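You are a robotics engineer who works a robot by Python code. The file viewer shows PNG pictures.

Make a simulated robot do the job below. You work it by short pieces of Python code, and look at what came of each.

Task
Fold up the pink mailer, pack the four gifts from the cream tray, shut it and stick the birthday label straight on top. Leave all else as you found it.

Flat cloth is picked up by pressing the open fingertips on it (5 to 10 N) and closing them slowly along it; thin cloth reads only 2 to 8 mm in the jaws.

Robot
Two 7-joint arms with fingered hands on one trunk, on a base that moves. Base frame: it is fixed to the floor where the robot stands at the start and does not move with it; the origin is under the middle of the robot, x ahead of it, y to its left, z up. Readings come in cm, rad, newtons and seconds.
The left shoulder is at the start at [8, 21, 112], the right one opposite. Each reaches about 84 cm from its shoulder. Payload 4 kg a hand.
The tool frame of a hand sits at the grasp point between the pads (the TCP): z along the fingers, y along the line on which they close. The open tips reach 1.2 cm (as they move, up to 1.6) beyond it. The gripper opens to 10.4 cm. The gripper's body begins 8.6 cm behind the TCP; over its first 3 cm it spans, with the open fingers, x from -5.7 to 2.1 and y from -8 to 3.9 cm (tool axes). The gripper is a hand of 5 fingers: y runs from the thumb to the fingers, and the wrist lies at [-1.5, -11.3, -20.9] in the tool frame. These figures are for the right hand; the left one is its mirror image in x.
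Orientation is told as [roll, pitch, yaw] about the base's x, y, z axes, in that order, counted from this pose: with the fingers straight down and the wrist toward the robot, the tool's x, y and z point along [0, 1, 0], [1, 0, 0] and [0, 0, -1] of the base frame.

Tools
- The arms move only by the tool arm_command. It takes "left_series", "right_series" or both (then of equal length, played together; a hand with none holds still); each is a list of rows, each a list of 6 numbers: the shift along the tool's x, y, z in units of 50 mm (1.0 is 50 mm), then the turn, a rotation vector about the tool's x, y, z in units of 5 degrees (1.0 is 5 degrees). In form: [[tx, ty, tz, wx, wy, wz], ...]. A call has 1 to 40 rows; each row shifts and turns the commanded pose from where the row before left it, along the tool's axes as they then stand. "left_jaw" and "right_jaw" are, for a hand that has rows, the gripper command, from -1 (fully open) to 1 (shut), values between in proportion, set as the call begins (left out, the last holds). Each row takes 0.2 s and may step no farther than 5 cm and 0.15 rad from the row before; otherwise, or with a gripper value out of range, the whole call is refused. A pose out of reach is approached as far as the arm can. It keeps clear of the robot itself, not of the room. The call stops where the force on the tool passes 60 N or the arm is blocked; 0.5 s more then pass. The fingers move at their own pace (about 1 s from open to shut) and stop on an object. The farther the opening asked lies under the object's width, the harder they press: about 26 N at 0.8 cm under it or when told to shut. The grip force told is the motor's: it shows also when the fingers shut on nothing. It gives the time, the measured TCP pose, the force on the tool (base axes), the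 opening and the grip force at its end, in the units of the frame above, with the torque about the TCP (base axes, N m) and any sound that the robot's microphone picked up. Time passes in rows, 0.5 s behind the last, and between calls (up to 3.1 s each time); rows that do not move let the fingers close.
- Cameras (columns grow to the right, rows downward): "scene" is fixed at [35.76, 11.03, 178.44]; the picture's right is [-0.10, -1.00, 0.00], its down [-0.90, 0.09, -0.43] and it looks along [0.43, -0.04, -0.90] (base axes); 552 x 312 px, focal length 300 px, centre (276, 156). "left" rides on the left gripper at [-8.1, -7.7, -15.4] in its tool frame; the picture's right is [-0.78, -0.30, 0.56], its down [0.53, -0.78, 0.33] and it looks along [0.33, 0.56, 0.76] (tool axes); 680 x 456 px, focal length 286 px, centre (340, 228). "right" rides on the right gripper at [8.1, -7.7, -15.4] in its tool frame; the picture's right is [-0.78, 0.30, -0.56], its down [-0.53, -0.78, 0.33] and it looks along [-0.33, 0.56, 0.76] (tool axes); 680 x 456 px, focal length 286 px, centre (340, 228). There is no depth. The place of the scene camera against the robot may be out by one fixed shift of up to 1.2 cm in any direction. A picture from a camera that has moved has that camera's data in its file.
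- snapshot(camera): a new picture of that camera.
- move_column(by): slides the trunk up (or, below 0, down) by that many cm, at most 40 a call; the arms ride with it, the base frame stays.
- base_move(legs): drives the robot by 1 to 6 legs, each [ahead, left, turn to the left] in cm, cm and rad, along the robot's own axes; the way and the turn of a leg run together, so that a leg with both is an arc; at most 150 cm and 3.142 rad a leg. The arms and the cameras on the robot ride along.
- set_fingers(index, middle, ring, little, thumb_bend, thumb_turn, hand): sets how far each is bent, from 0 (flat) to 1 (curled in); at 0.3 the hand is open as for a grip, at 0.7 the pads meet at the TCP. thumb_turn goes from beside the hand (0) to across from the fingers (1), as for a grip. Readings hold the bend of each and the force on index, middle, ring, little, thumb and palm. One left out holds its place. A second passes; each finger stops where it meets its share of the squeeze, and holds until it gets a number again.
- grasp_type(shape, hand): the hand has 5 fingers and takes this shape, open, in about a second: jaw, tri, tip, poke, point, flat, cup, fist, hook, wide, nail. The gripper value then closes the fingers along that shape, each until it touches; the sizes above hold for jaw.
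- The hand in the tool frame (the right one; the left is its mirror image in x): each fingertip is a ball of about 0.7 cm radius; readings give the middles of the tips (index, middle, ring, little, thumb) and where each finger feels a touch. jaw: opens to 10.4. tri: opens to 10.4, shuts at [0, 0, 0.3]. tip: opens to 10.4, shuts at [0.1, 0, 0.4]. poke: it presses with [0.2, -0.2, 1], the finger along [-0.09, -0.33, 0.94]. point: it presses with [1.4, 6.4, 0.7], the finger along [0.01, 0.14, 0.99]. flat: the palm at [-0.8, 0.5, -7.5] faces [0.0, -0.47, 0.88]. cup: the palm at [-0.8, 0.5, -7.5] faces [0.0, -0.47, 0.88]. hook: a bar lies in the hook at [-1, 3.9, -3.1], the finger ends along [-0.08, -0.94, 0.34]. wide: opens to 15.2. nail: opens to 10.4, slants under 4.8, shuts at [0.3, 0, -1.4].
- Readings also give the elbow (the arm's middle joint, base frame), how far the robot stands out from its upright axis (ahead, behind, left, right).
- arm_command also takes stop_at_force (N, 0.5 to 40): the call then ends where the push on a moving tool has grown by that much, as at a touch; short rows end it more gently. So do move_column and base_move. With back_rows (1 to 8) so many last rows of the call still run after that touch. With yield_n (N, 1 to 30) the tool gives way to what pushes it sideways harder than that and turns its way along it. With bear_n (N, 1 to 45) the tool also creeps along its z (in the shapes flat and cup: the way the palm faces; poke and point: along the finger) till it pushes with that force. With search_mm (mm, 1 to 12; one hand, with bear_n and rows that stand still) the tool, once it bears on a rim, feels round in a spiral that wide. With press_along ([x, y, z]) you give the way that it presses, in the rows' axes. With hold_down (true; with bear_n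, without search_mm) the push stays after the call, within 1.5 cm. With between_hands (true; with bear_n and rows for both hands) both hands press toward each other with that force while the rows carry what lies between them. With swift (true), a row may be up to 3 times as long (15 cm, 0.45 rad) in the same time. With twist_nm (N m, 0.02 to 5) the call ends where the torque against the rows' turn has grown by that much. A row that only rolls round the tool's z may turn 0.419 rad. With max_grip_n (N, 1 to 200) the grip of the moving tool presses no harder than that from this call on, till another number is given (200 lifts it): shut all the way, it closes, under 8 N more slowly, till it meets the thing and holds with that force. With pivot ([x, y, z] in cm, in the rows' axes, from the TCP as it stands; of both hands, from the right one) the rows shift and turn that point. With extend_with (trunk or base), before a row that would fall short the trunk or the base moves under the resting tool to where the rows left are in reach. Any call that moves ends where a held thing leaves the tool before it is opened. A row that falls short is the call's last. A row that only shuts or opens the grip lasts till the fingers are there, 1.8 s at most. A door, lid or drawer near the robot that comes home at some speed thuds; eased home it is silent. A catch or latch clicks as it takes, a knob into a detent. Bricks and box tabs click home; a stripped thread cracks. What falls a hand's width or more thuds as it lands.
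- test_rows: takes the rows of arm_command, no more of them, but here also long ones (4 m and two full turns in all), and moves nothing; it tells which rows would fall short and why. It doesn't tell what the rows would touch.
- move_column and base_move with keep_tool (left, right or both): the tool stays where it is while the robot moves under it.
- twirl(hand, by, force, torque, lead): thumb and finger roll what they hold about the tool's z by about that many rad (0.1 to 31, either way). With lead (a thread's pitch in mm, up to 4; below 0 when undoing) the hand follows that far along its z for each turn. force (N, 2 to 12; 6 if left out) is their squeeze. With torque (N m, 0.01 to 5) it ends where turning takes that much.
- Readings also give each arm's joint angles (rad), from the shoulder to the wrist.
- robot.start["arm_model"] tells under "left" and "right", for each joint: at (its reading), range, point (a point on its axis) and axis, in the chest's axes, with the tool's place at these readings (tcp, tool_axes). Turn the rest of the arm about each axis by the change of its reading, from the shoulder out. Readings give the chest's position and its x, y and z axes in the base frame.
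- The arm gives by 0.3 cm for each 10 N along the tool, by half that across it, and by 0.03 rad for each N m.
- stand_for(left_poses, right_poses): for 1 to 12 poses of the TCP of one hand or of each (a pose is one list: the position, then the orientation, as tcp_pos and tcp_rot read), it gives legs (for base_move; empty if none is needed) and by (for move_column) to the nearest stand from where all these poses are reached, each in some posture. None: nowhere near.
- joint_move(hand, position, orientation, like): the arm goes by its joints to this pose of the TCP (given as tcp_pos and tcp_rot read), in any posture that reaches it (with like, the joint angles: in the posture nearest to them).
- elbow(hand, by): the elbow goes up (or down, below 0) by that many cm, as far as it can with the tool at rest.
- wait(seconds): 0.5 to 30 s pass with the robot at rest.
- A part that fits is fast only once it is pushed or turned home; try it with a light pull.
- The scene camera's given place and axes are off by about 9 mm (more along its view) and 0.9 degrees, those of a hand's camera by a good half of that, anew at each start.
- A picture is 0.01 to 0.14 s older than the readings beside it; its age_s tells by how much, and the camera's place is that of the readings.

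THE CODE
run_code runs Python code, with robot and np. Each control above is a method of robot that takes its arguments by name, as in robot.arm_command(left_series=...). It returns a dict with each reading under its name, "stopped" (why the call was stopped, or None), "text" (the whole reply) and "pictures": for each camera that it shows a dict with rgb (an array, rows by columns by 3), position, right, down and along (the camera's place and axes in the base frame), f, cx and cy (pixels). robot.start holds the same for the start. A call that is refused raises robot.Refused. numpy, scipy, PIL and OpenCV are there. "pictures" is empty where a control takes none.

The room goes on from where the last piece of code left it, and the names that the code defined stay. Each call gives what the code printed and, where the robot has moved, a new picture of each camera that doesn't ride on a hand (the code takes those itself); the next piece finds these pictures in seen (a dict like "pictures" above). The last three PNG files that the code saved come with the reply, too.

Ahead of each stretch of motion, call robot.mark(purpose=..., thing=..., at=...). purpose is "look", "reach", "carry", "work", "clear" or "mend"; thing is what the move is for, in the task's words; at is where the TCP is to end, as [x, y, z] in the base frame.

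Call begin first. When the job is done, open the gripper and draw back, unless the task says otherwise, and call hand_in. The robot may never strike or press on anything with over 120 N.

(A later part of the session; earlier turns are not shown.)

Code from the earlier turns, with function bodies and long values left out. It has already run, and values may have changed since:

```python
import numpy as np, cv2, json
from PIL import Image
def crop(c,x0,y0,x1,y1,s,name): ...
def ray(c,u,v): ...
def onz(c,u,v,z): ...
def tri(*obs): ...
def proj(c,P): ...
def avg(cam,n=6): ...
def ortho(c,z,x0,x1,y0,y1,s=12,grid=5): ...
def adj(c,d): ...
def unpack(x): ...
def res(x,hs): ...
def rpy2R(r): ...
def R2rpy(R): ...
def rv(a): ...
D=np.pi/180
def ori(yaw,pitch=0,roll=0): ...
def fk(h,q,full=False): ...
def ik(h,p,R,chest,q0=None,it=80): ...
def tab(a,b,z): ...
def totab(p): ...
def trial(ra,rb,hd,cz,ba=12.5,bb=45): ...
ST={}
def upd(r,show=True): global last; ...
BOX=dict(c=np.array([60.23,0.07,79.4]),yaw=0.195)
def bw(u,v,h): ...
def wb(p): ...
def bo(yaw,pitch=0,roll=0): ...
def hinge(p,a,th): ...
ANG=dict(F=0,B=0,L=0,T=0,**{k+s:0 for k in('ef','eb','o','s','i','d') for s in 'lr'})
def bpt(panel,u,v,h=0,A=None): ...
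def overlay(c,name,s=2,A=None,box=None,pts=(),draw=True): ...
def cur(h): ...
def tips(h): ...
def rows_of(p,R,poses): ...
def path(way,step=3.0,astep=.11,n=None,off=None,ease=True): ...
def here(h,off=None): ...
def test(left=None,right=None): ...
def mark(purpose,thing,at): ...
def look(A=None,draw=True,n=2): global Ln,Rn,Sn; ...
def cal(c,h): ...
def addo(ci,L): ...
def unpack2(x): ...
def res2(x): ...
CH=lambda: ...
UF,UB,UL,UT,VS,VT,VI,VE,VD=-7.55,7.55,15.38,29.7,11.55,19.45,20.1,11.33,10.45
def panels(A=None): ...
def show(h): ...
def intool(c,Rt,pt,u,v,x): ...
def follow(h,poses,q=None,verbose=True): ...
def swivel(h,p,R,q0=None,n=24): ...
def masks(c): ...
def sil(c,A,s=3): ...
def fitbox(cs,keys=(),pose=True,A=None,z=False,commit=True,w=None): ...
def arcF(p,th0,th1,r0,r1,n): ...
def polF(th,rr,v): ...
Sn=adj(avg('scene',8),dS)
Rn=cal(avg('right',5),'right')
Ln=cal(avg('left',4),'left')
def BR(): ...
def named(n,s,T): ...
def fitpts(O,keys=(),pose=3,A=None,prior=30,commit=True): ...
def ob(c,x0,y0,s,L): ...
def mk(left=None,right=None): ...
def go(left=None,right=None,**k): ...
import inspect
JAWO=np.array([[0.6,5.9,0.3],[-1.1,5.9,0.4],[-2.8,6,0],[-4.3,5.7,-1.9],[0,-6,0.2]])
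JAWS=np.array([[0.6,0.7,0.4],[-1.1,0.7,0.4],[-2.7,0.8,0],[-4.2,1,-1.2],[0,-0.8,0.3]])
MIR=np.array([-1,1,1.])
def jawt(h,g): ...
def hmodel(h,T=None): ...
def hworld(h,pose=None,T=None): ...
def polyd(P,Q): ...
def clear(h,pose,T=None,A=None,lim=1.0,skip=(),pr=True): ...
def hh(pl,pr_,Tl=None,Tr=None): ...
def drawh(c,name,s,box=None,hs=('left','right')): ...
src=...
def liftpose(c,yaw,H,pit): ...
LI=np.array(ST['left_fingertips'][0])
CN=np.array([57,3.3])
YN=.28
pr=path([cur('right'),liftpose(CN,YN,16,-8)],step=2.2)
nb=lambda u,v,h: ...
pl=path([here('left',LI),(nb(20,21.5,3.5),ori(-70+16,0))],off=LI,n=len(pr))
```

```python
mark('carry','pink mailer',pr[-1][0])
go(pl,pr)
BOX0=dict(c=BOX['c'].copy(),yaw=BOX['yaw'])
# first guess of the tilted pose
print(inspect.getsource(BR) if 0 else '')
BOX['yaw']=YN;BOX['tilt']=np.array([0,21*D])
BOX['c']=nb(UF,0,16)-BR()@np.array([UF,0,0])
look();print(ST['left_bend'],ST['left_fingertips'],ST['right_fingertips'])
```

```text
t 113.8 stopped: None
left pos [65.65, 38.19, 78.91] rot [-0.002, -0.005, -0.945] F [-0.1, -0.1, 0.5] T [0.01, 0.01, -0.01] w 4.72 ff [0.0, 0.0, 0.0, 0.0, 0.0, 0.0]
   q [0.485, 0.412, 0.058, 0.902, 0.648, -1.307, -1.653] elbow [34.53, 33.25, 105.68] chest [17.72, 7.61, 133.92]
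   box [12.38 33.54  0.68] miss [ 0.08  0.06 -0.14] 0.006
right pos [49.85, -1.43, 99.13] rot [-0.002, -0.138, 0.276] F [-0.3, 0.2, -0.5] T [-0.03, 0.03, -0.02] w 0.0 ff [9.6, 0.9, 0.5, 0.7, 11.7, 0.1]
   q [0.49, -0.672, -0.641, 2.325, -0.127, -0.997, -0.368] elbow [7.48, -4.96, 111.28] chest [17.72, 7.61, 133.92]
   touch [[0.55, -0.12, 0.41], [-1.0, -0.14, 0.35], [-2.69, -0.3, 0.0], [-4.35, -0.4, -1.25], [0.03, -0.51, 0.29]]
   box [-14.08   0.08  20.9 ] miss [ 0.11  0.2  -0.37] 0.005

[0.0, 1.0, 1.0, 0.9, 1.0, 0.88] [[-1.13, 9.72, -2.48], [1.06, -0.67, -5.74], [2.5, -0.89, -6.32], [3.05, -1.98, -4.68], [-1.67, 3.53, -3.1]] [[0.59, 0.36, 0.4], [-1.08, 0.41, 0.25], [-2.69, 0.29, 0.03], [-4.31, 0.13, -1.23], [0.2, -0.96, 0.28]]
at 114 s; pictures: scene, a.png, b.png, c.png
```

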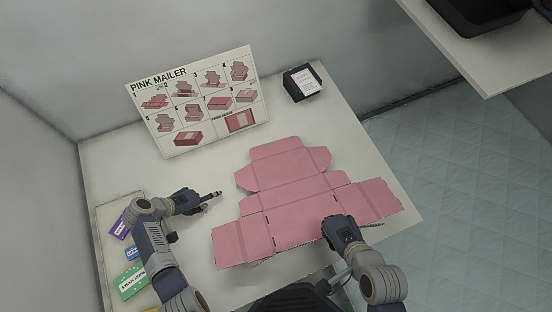

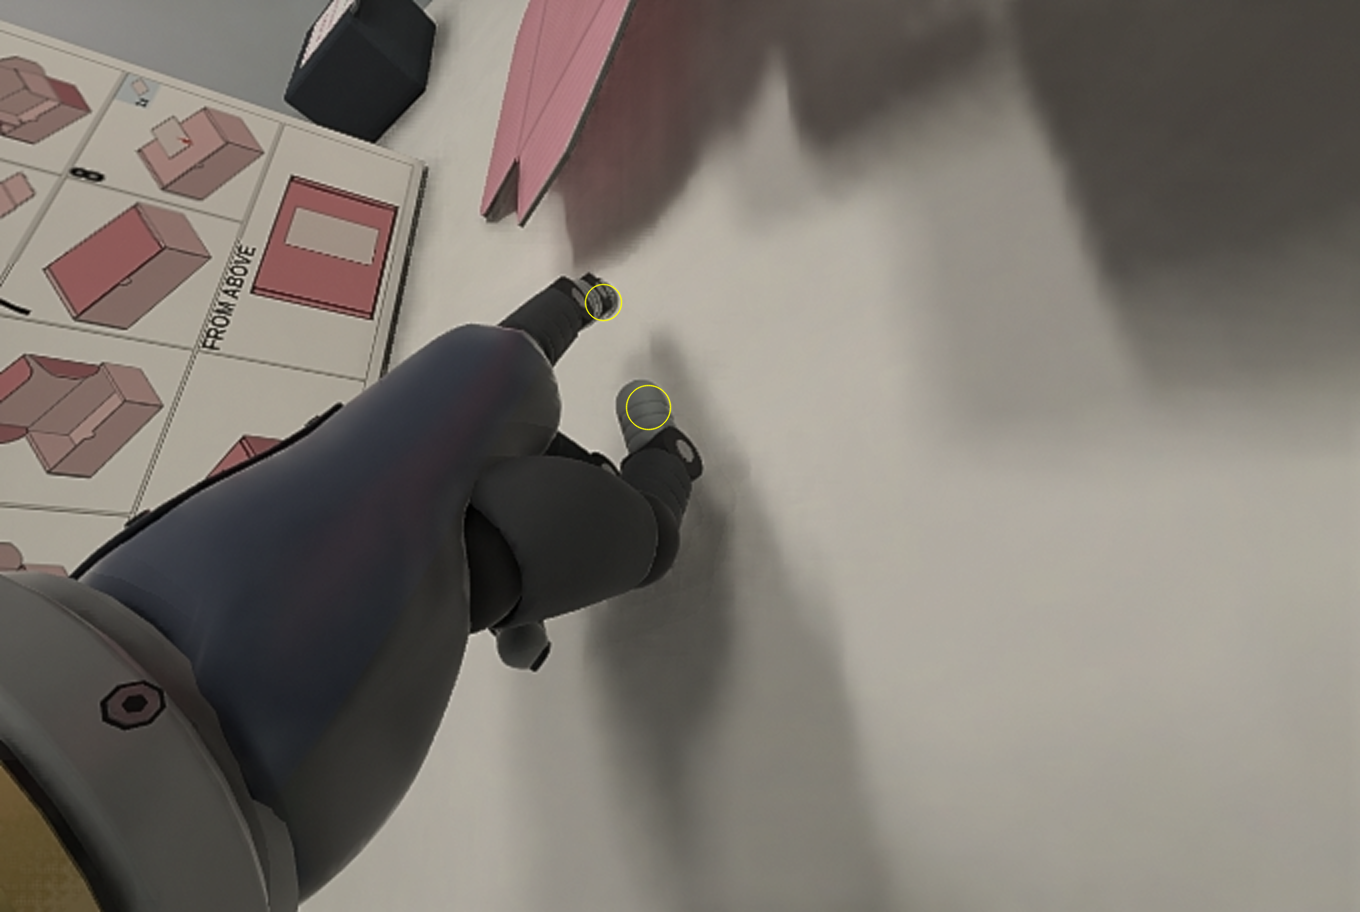

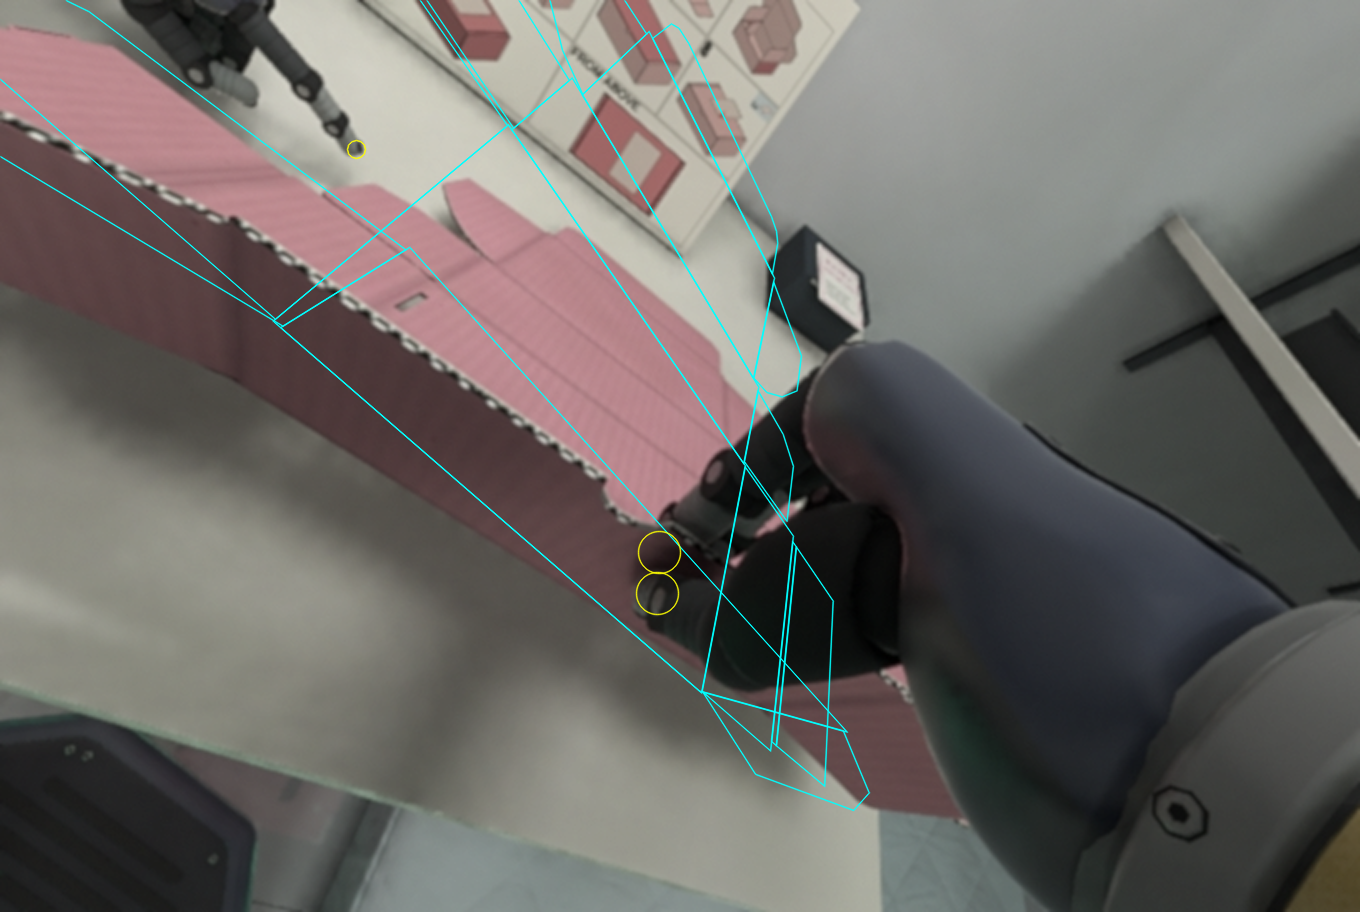

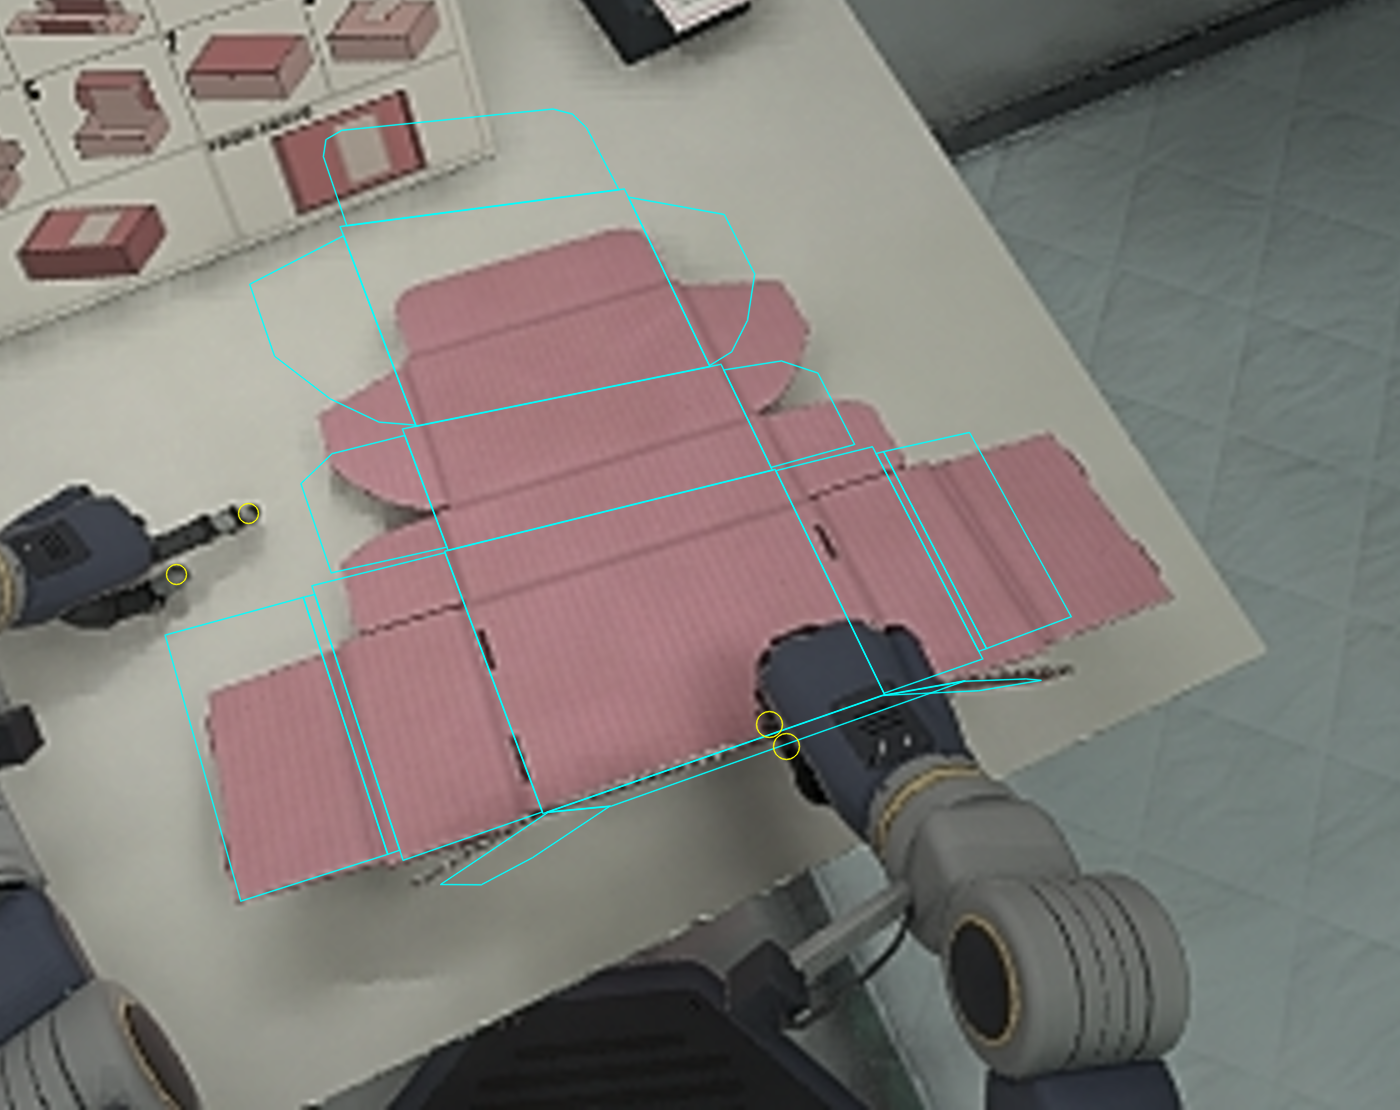

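```python
BOX['tilt']=np.array([21*D,0]);BOX['c']=nb(UF,0,16)-BR()@np.array([UF,0,0])
O=ob(Sn,170,90,5,[('if',1,240,902),('ib',1,210,692),('ib',-1,1049,434),('if',-1,1173,595),('slb',1,486,649),('slf',1,520,756),('slb',-1,826,542),('sb',1,464,604),('sb',-1,809,497),('dA',1,320,413),('dB',1,330,461),('dA',-1,781,281),('dB',-1,810,327),('tuck',1,410,358),('tuck',-1,678,283),('notch',1,446,510),('notch',-1,757,416),('be',1,341,565),('be',-1,866,402)])+ob(Ln,0,0,2,[('dA',1,520,222),('tuck',1,517,162)])+ob(Rn,0,0,2,[('slb',1,411,301),('dA',1,470,180),('dB',1,444,186),('tuck',1,545,234),('notch',1,494,261),('be',1,372,184),('ib',1,14,28),('fw',1,240,221),('sf',1,238,379)])
fitpts(O,('F','B','L','ol','or','dl'),pose=6)
T=panels()[1]
for n,s in(('dA',1),('dB',1),('notch',1),('tuck',1),('be',1),('ib',1),('sf',1),('sf',-1),('tk',1),('tk',-1)): print(n,s,(rv([0,0,-YN])@(named(n,s,T)-nb(0,0,0))).round(1))
overlay(Ln,'a.png');overlay(Rn,'b.png');crop(Rn,50,0,230,110,7,'c.png')
```

```text
rms cm 0.98 c [56.21  2.66 91.74] yaw 0.212 tilt deg [20.8 -0.9] {'F': '63+-3', 'B': '-1+-2', 'L': '1+-2', 'ol': '2+-1', 'or': '-1+-1', 'dl': '1+-2'}
  worst [('ib', 1, np.float64(7.39)), ('tuck', 1, np.float64(0.68)), ('dB', 1, np.float64(0.67)), ('tuck', 1, np.float64(0.49))]
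dA 1 [24.9 15.1  3.8]
dB 1 [20.2 15.4  5.6]
notch 1 [14.   9.2  7.8]
tuck 1 [27.3  8.1  2.7]
be 1 [12.6 16.9  8.4]
ib 1 [ 7.4 26.7 11.4]
sf 1 [-7.3 11.4 16. ]
sf -1 [ -8.7 -11.3  16.4]
tk 1 [33.5  6.5  0.3]
tk -1 [ 32.4 -11.9   0.6]
at 114 s; pictures: a.png, b.png, c.png
```

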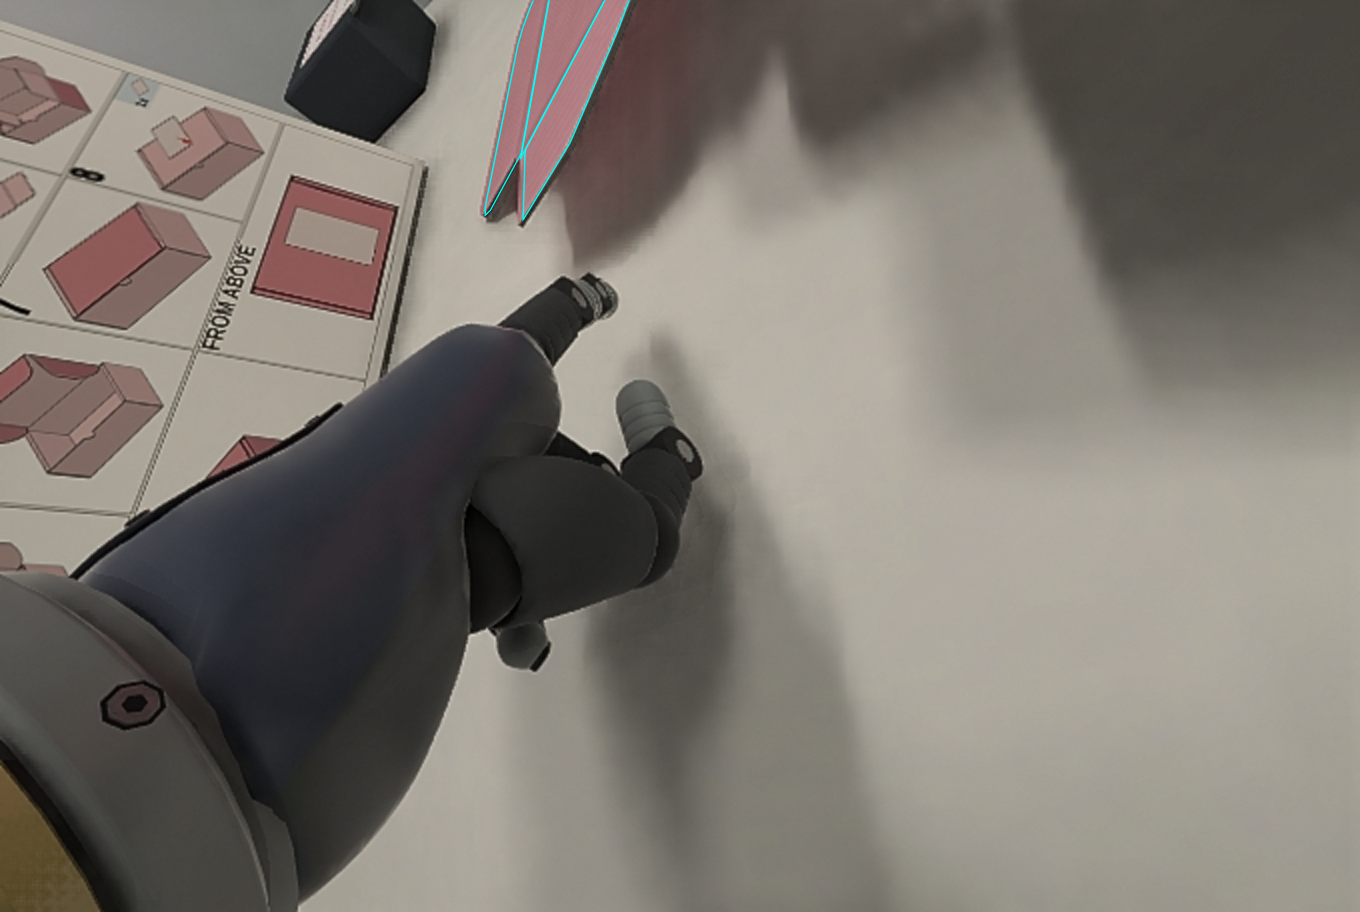

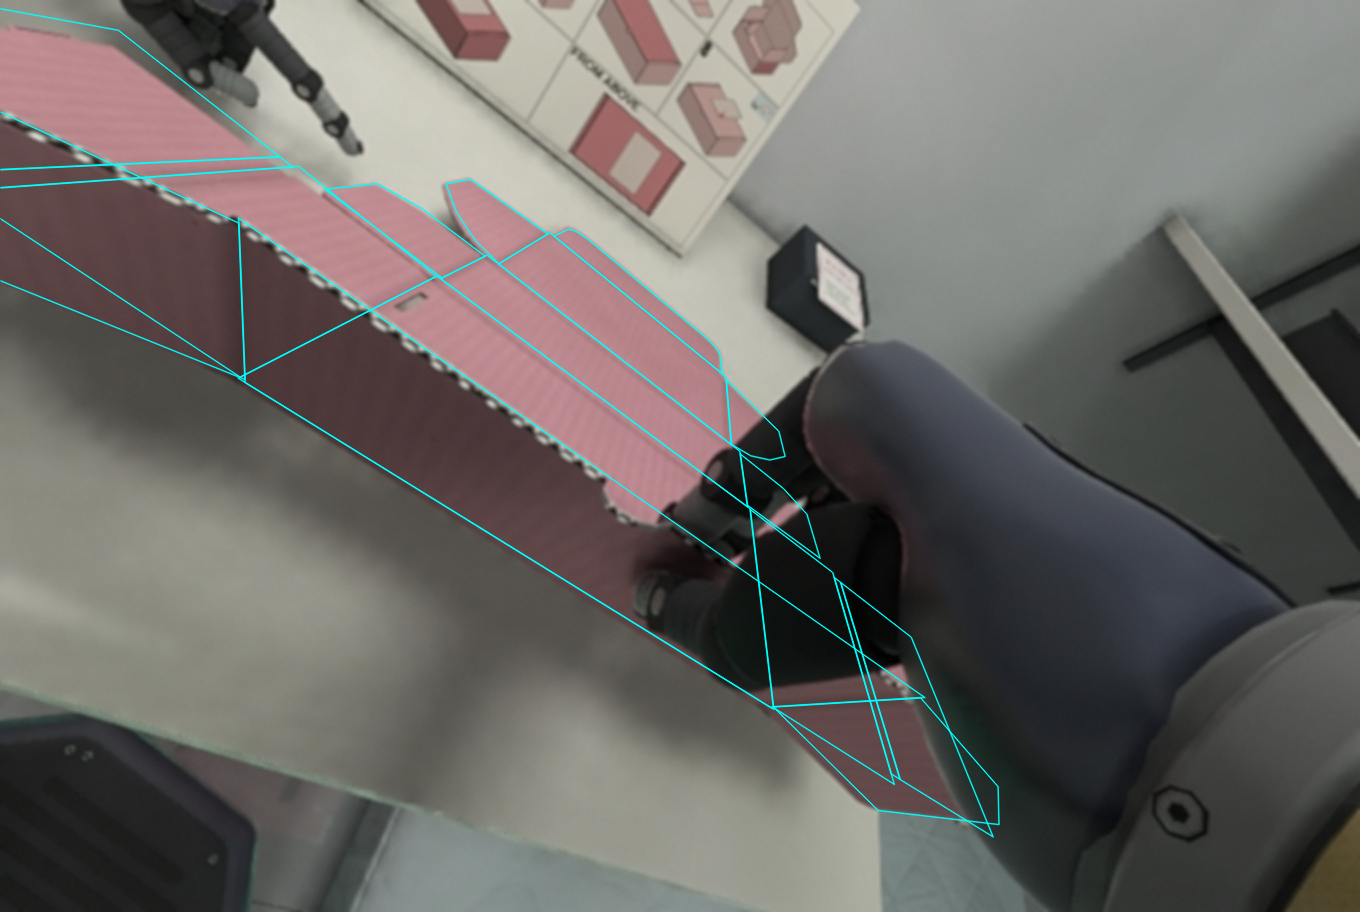

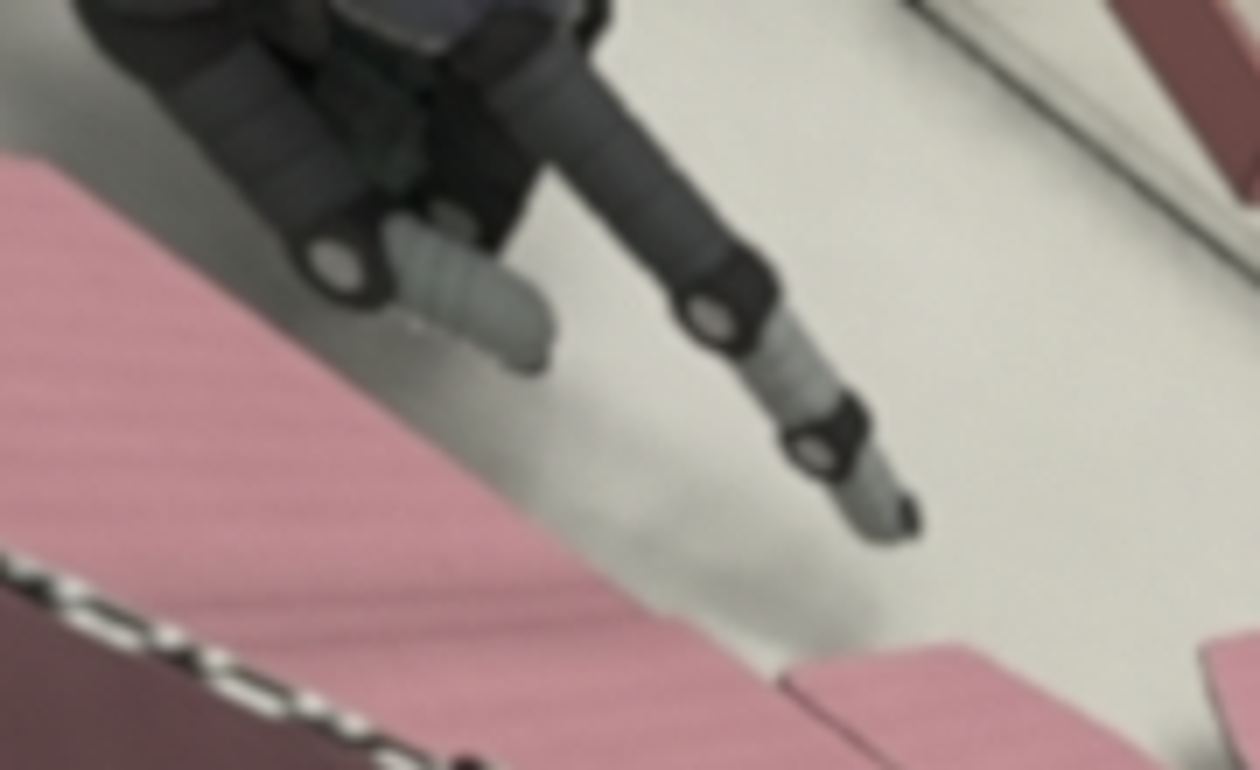

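```python
p,R=cur('left')
for n,u,v,x in(('knuckle top',590,50,-1),('PIP',712,318,-1.9),('PIP top',770,275,-1.1),('DIP',815,455,-1.9),('DIP top',862,408,-1.1),('tip',885,508,-1.15),('nail',912,510,-1.15),('thumbIP',335,265,-3.2),('thumb bottom',365,308,-2.4),('thumb tip',515,330,-1.7),('fist',500,245,1)):
    print(n,intool(Rn,R,p,50+u/7,v/7,x))
print(ST['left_fingertips'])
```

```text
knuckle top [-1.    3.83 -8.44]
PIP [-1.9  6.2 -5.4]
PIP top [-1.1   6.84 -6.25]
DIP [-1.9   8.16 -3.66]
DIP top [-1.1   8.66 -4.56]
tip [-1.15  9.41 -2.68]
nail [-1.15  9.86 -2.94]
thumbIP [-3.2   1.07 -3.75]
thumb bottom [-2.4   1.28 -2.56]
thumb tip [-1.7   3.29 -3.04]
fist [ 1.    2.37 -2.59]
[[-1.13, 9.72, -2.48], [1.06, -0.67, -5.74], [2.5, -0.89, -6.32], [3.05, -1.98, -4.68], [-1.67, 3.53, -3.1]]
at 114 s; pictures: none, as the robot has not moved
```

```python
LI=np.array(ST['left_fingertips'][0])
a1=path([here('left',LI),(nb(20.6,17,1.7),ori(-54,0)),(nb(21.4,12.6,1.6),ori(-54,0))],off=LI,n=5,ease=False)
a2=path([(nb(21.4,12.6,1.6),ori(-54,0)),(nb(22,10.2,4.2),ori(-54,-16)),(nb(22.2,8.3,6.3),ori(-54,-28))],off=LI,n=10)
p0,R0=cur('right');pe=np.array([p0[0]-.3,p0[1]+.3,83.45]);Re=ori(.25/D,-13)
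b2=path([(p0,R0),(pe,Re)],n=9)
pl=a1+a2;pr=[(p0,R0)]*6+b2
for i in(1,3,4): clear('left',pl[i],lim=.8)
for ps in a2[::3]: print(round(min(hworld('left',ps)[0][:,2]-hworld('left',ps)[1])-78.08,1),end=' ')
follow('left',pl);follow('right',pr)
mark('work','pink mailer: back wall',pl[-1][0])
go(pl,pr)
BOX['tilt']=np.array([-15*D,0]);BOX['c']=nb(UF-.5,.3,0)-BR()@np.array([UF,0,0]);ANG.update(F=90,B=0,L=0,ol=0,dl=0);ANG['or']=0
look()
```

```text
left []
left []
left [('dl', 'if', np.float64(0.4))]
1.3 2.0 2.2 2.2 left min margin 0.38 joint 4 at row 14; maxerr 0.0 end q [ 0.27  0.53  0.21  0.41  1.21 -1.12 -2.09] elbow [ 39.  32. 107.] elbow zmin 106 bmax 72
right min margin 0.25 joint 4 at row 0; maxerr 0.0 end q [ 0.29 -0.65 -0.35  1.78  0.17 -0.33 -0.49] elbow [  6.  -8. 111.] elbow zmin 111 bmax 44
t 117.2 stopped: None
left pos [72.72, 23.92, 77.65] rot [0.004, -0.483, -0.939] F [0.2, 0.2, -1.5] T [0.07, -0.01, -0.04] w 4.48 ff [0.7, 0.2, 0.0, 0.1, 0.1, 0.1]
   q [0.258, 0.508, 0.204, 0.45, 1.216, -1.108, -2.077] elbow [38.03, 31.66, 106.65] chest [17.75, 7.58, 133.92]
   touch [[-1.31, 8.55, -4.3], None, None, None, None]
   box [24.28 17.39 -5.59] miss [ 0.12 -0.16 -0.13] 0.009
right pos [49.7, -1.37, 83.68] rot [-0.004, -0.231, 0.255] F [-0.4, -0.2, 0.4] T [0.02, -0.06, -0.03] w 0.0 ff [11.3, 0.6, 0.0, 0.1, 11.8, 0.0]
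   q [0.251, -0.654, -0.332, 1.796, 0.168, -0.325, -0.469] elbow [6.22, -9.03, 111.25] chest [17.75, 7.58, 133.92]
   touch [[0.67, 0.05, 0.53], [-0.96, -0.23, 0.31], None, None, [0.09, -0.42, 0.27]]
   box [ -3.88  -2.41 -10.14] miss [ 0.15 -0.24  0.23] 0.007
at 117 s; pictures: scene, a.png, b.png, c.png
```

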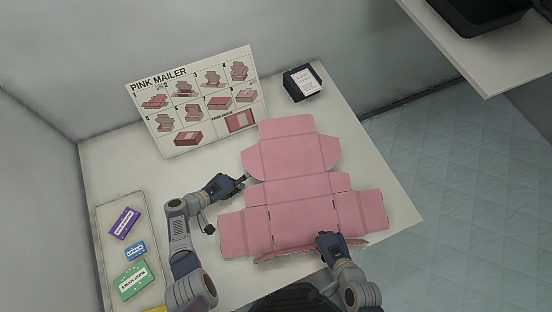

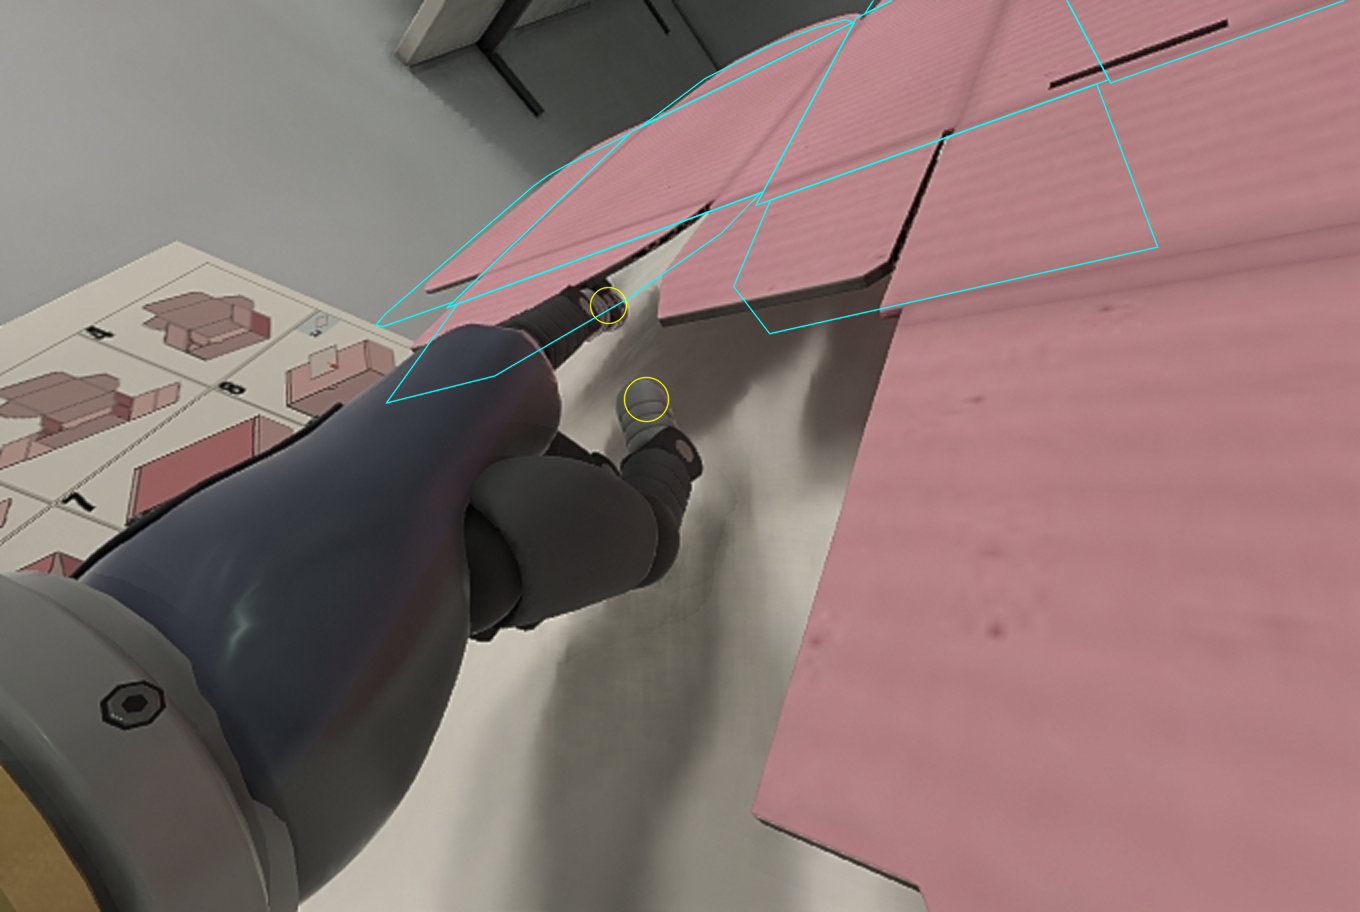

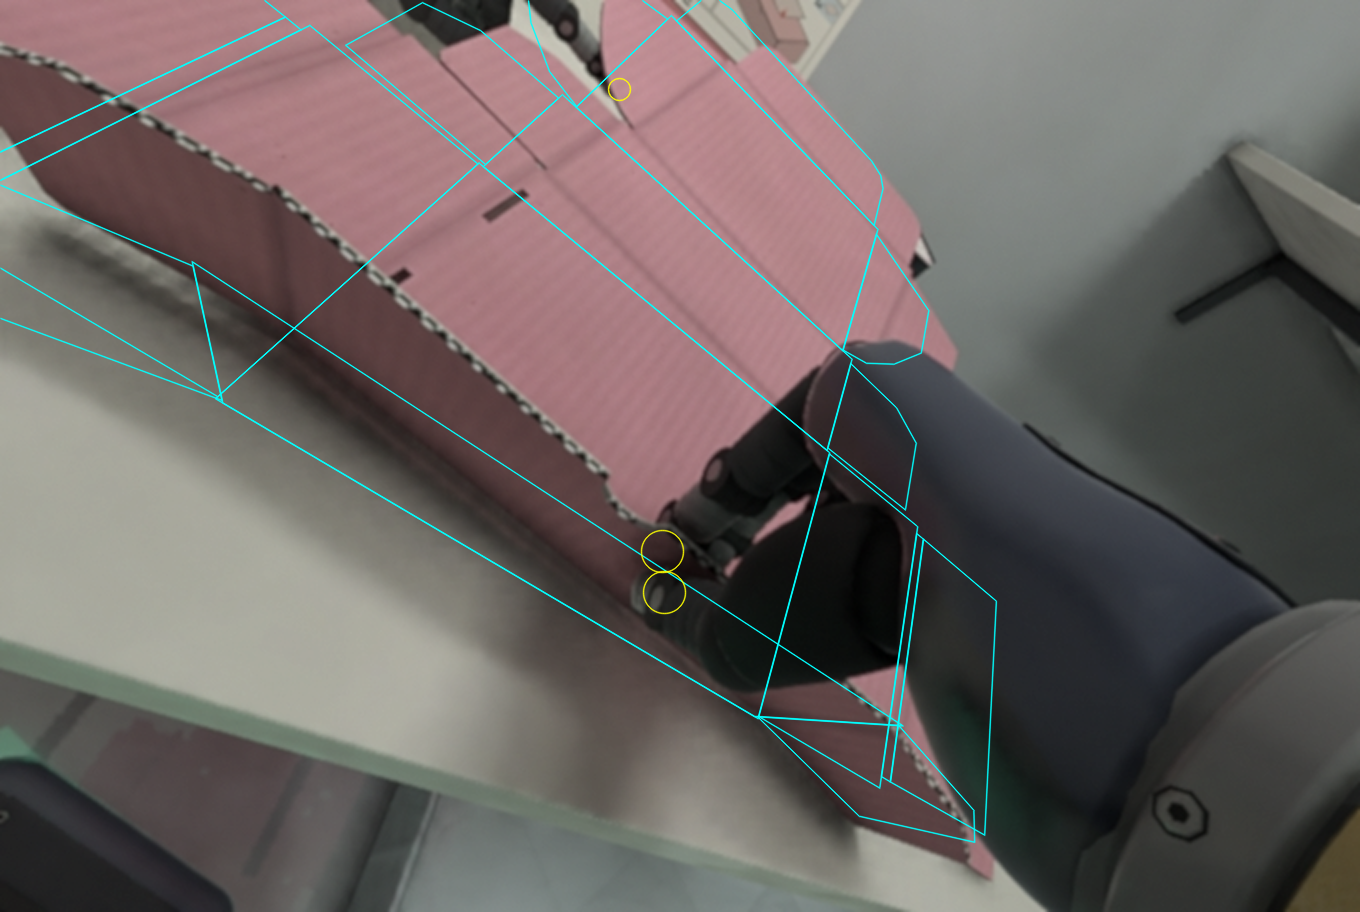

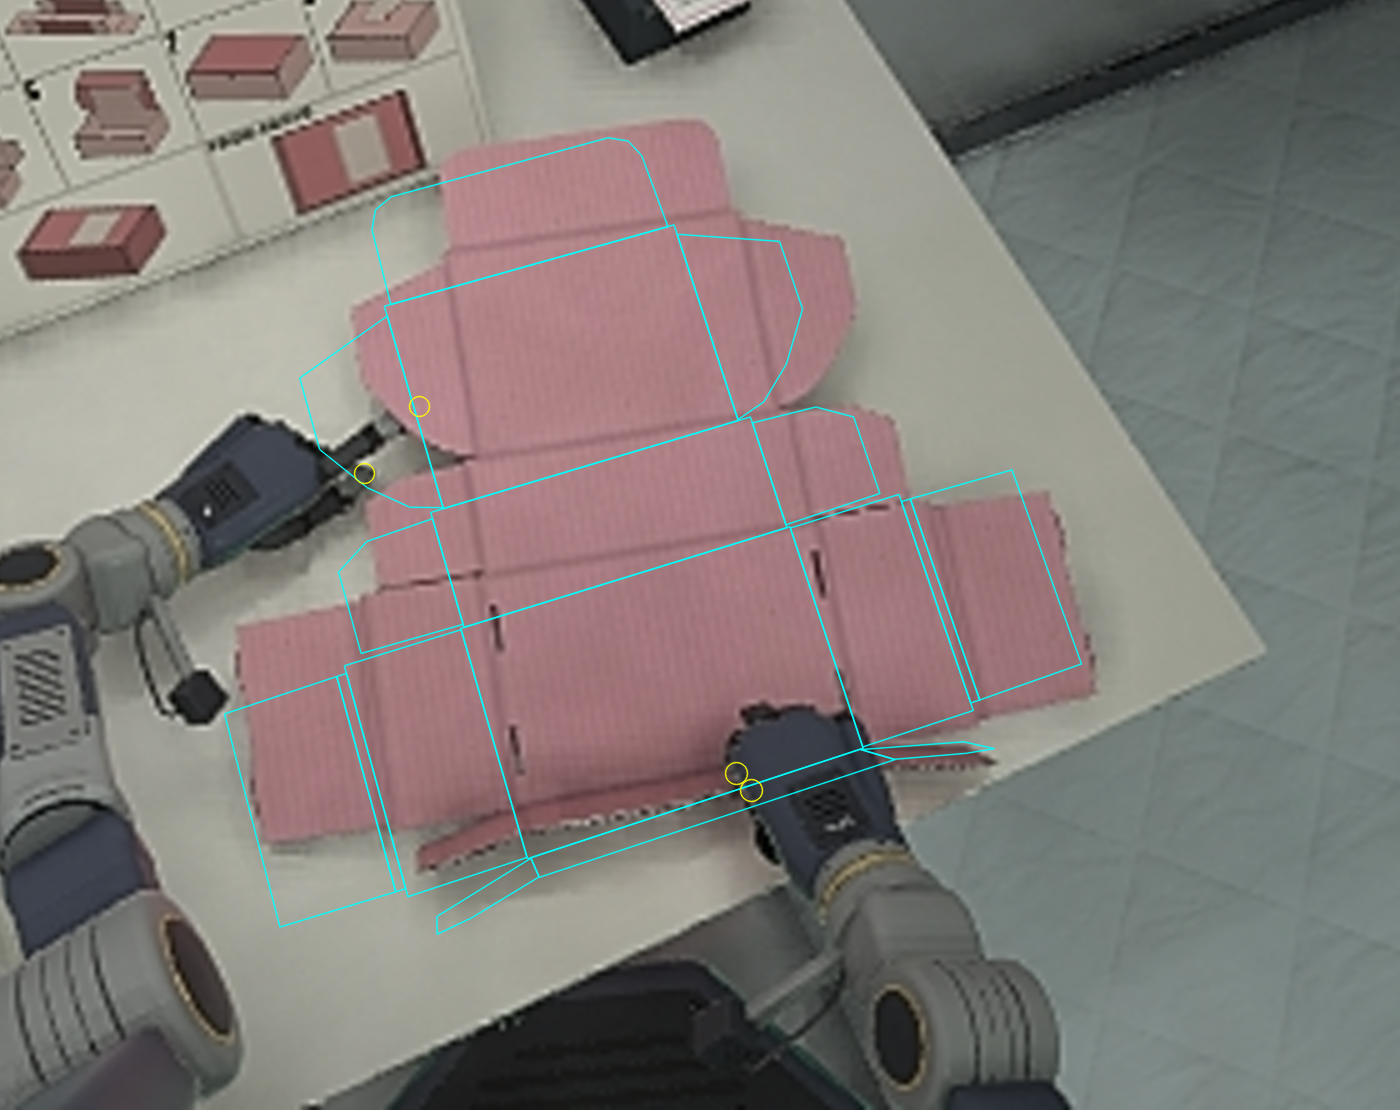

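```python
O=ob(Sn,170,90,5,[('if',1,264,845),('ib',1,238,627),('ib',-1,1047,491),('if',-1,1092,690),('slb',1,497,627),('slf',1,517,749),('slb',-1,819,573),('sb',1,482,574),('sb',-1,806,518),('dA',1,352,308),('dB',1,358,371),('dA',-1,843,238),('dB',-1,857,306),('tuck',1,447,251),('tuck',-1,737,213),('notch',1,472,459),('notch',-1,780,403),('be',1,367,503),('be',-1,893,420),('sf',1,526,812),('fw',1,534,836)])+ob(Ln,0,0,2,[('sb',1,948,132),('notch',1,710,204),('slb',1,1138,54),('be',1,661,319),('ib',1,753,815),('tb',1,881,312)])+ob(Rn,0,0,2,[('slb',1,505,205),('sb',1,547,168),('notch',1,634,128),('tuck',1,740,63),('fw',1,277,190),('sf',1,292,320),('be',1,505,26)])
fitpts(O,('F','B','L','ol','or','dl'),pose=6)
T=panels()[1]
for n,s in(('dA',1),('dB',1),('notch',1),('tuck',1),('ib',1),('sf',1),('sf',-1),('if',1),('if',-1),('tk',1),('tk',-1)): print(n,s,named(n,s,T).round(1),totab(named(n,s,T)).round(1))
print('left tip in box',wb(tips('left')[0]).round(1),'right tcp',wb(cur('right')[0]).round(1));clear('left',cur('left'),lim=3)
overlay(Ln,'a.png');overlay(Rn,'b.png');overlay(Sn,'c.png',5,box=(170,90,450,312))
```

```text
rms cm 0.22 c [58.03  2.29 80.6 ] yaw 0.079 tilt deg [-11.8   1.7] {'F': '82+-2', 'B': '3+-2', 'L': '0+-2', 'ol': '-0+-1', 'or': '1+-2', 'dl': '9+-8'}
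  worst [('dB', 1, np.float64(0.65)), ('be', 1, np.float64(0.6)), ('sf', 1, np.float64(0.6)), ('sf', 1, np.float64(0.57))]
dA 1 [81.9 21.3 88.7] [43.6 46.8 88.7]
dB 1 [77.1 20.9 87.4] [38.9 47.9 87.4]
notch 1 [72.  14.  84.5] [32.  42.8 84.5]
tuck 1 [85.7 14.9 88.3] [45.3 39.5 88.3]
ib 1 [62.3 30.3 82.7] [27.7 61.3 82.7]
sf 1 [49.7 13.  79.4] [10.4 48.6 79.4]
sf -1 [51.6 -9.6 78.7] [ 5.4 26.5 78.7]
if 1 [49.1 29.2 79.9] [14.8 64.3 79.9]
if -1 [ 53.7 -25.7  78.7] [ 2.5 10.5 78.7]
tk 1 [92.3 14.2 90.1] [51.4 36.8 90.1]
tk -1 [93.9 -4.1 89.6] [47.4 18.9 89.6]
left tip in box [19.5 13.6 -1. ] right tcp [-7.8 -2.8  4.9]
left [('L', 'itip', np.float64(2.9)), ('ebl', 'if', np.float64(2.5)), ('dl', 'if', np.float64(0.6)), ('table', 'thumb', np.float64(2.1))]
at 117 s; pictures: a.png, b.png, c.png
```

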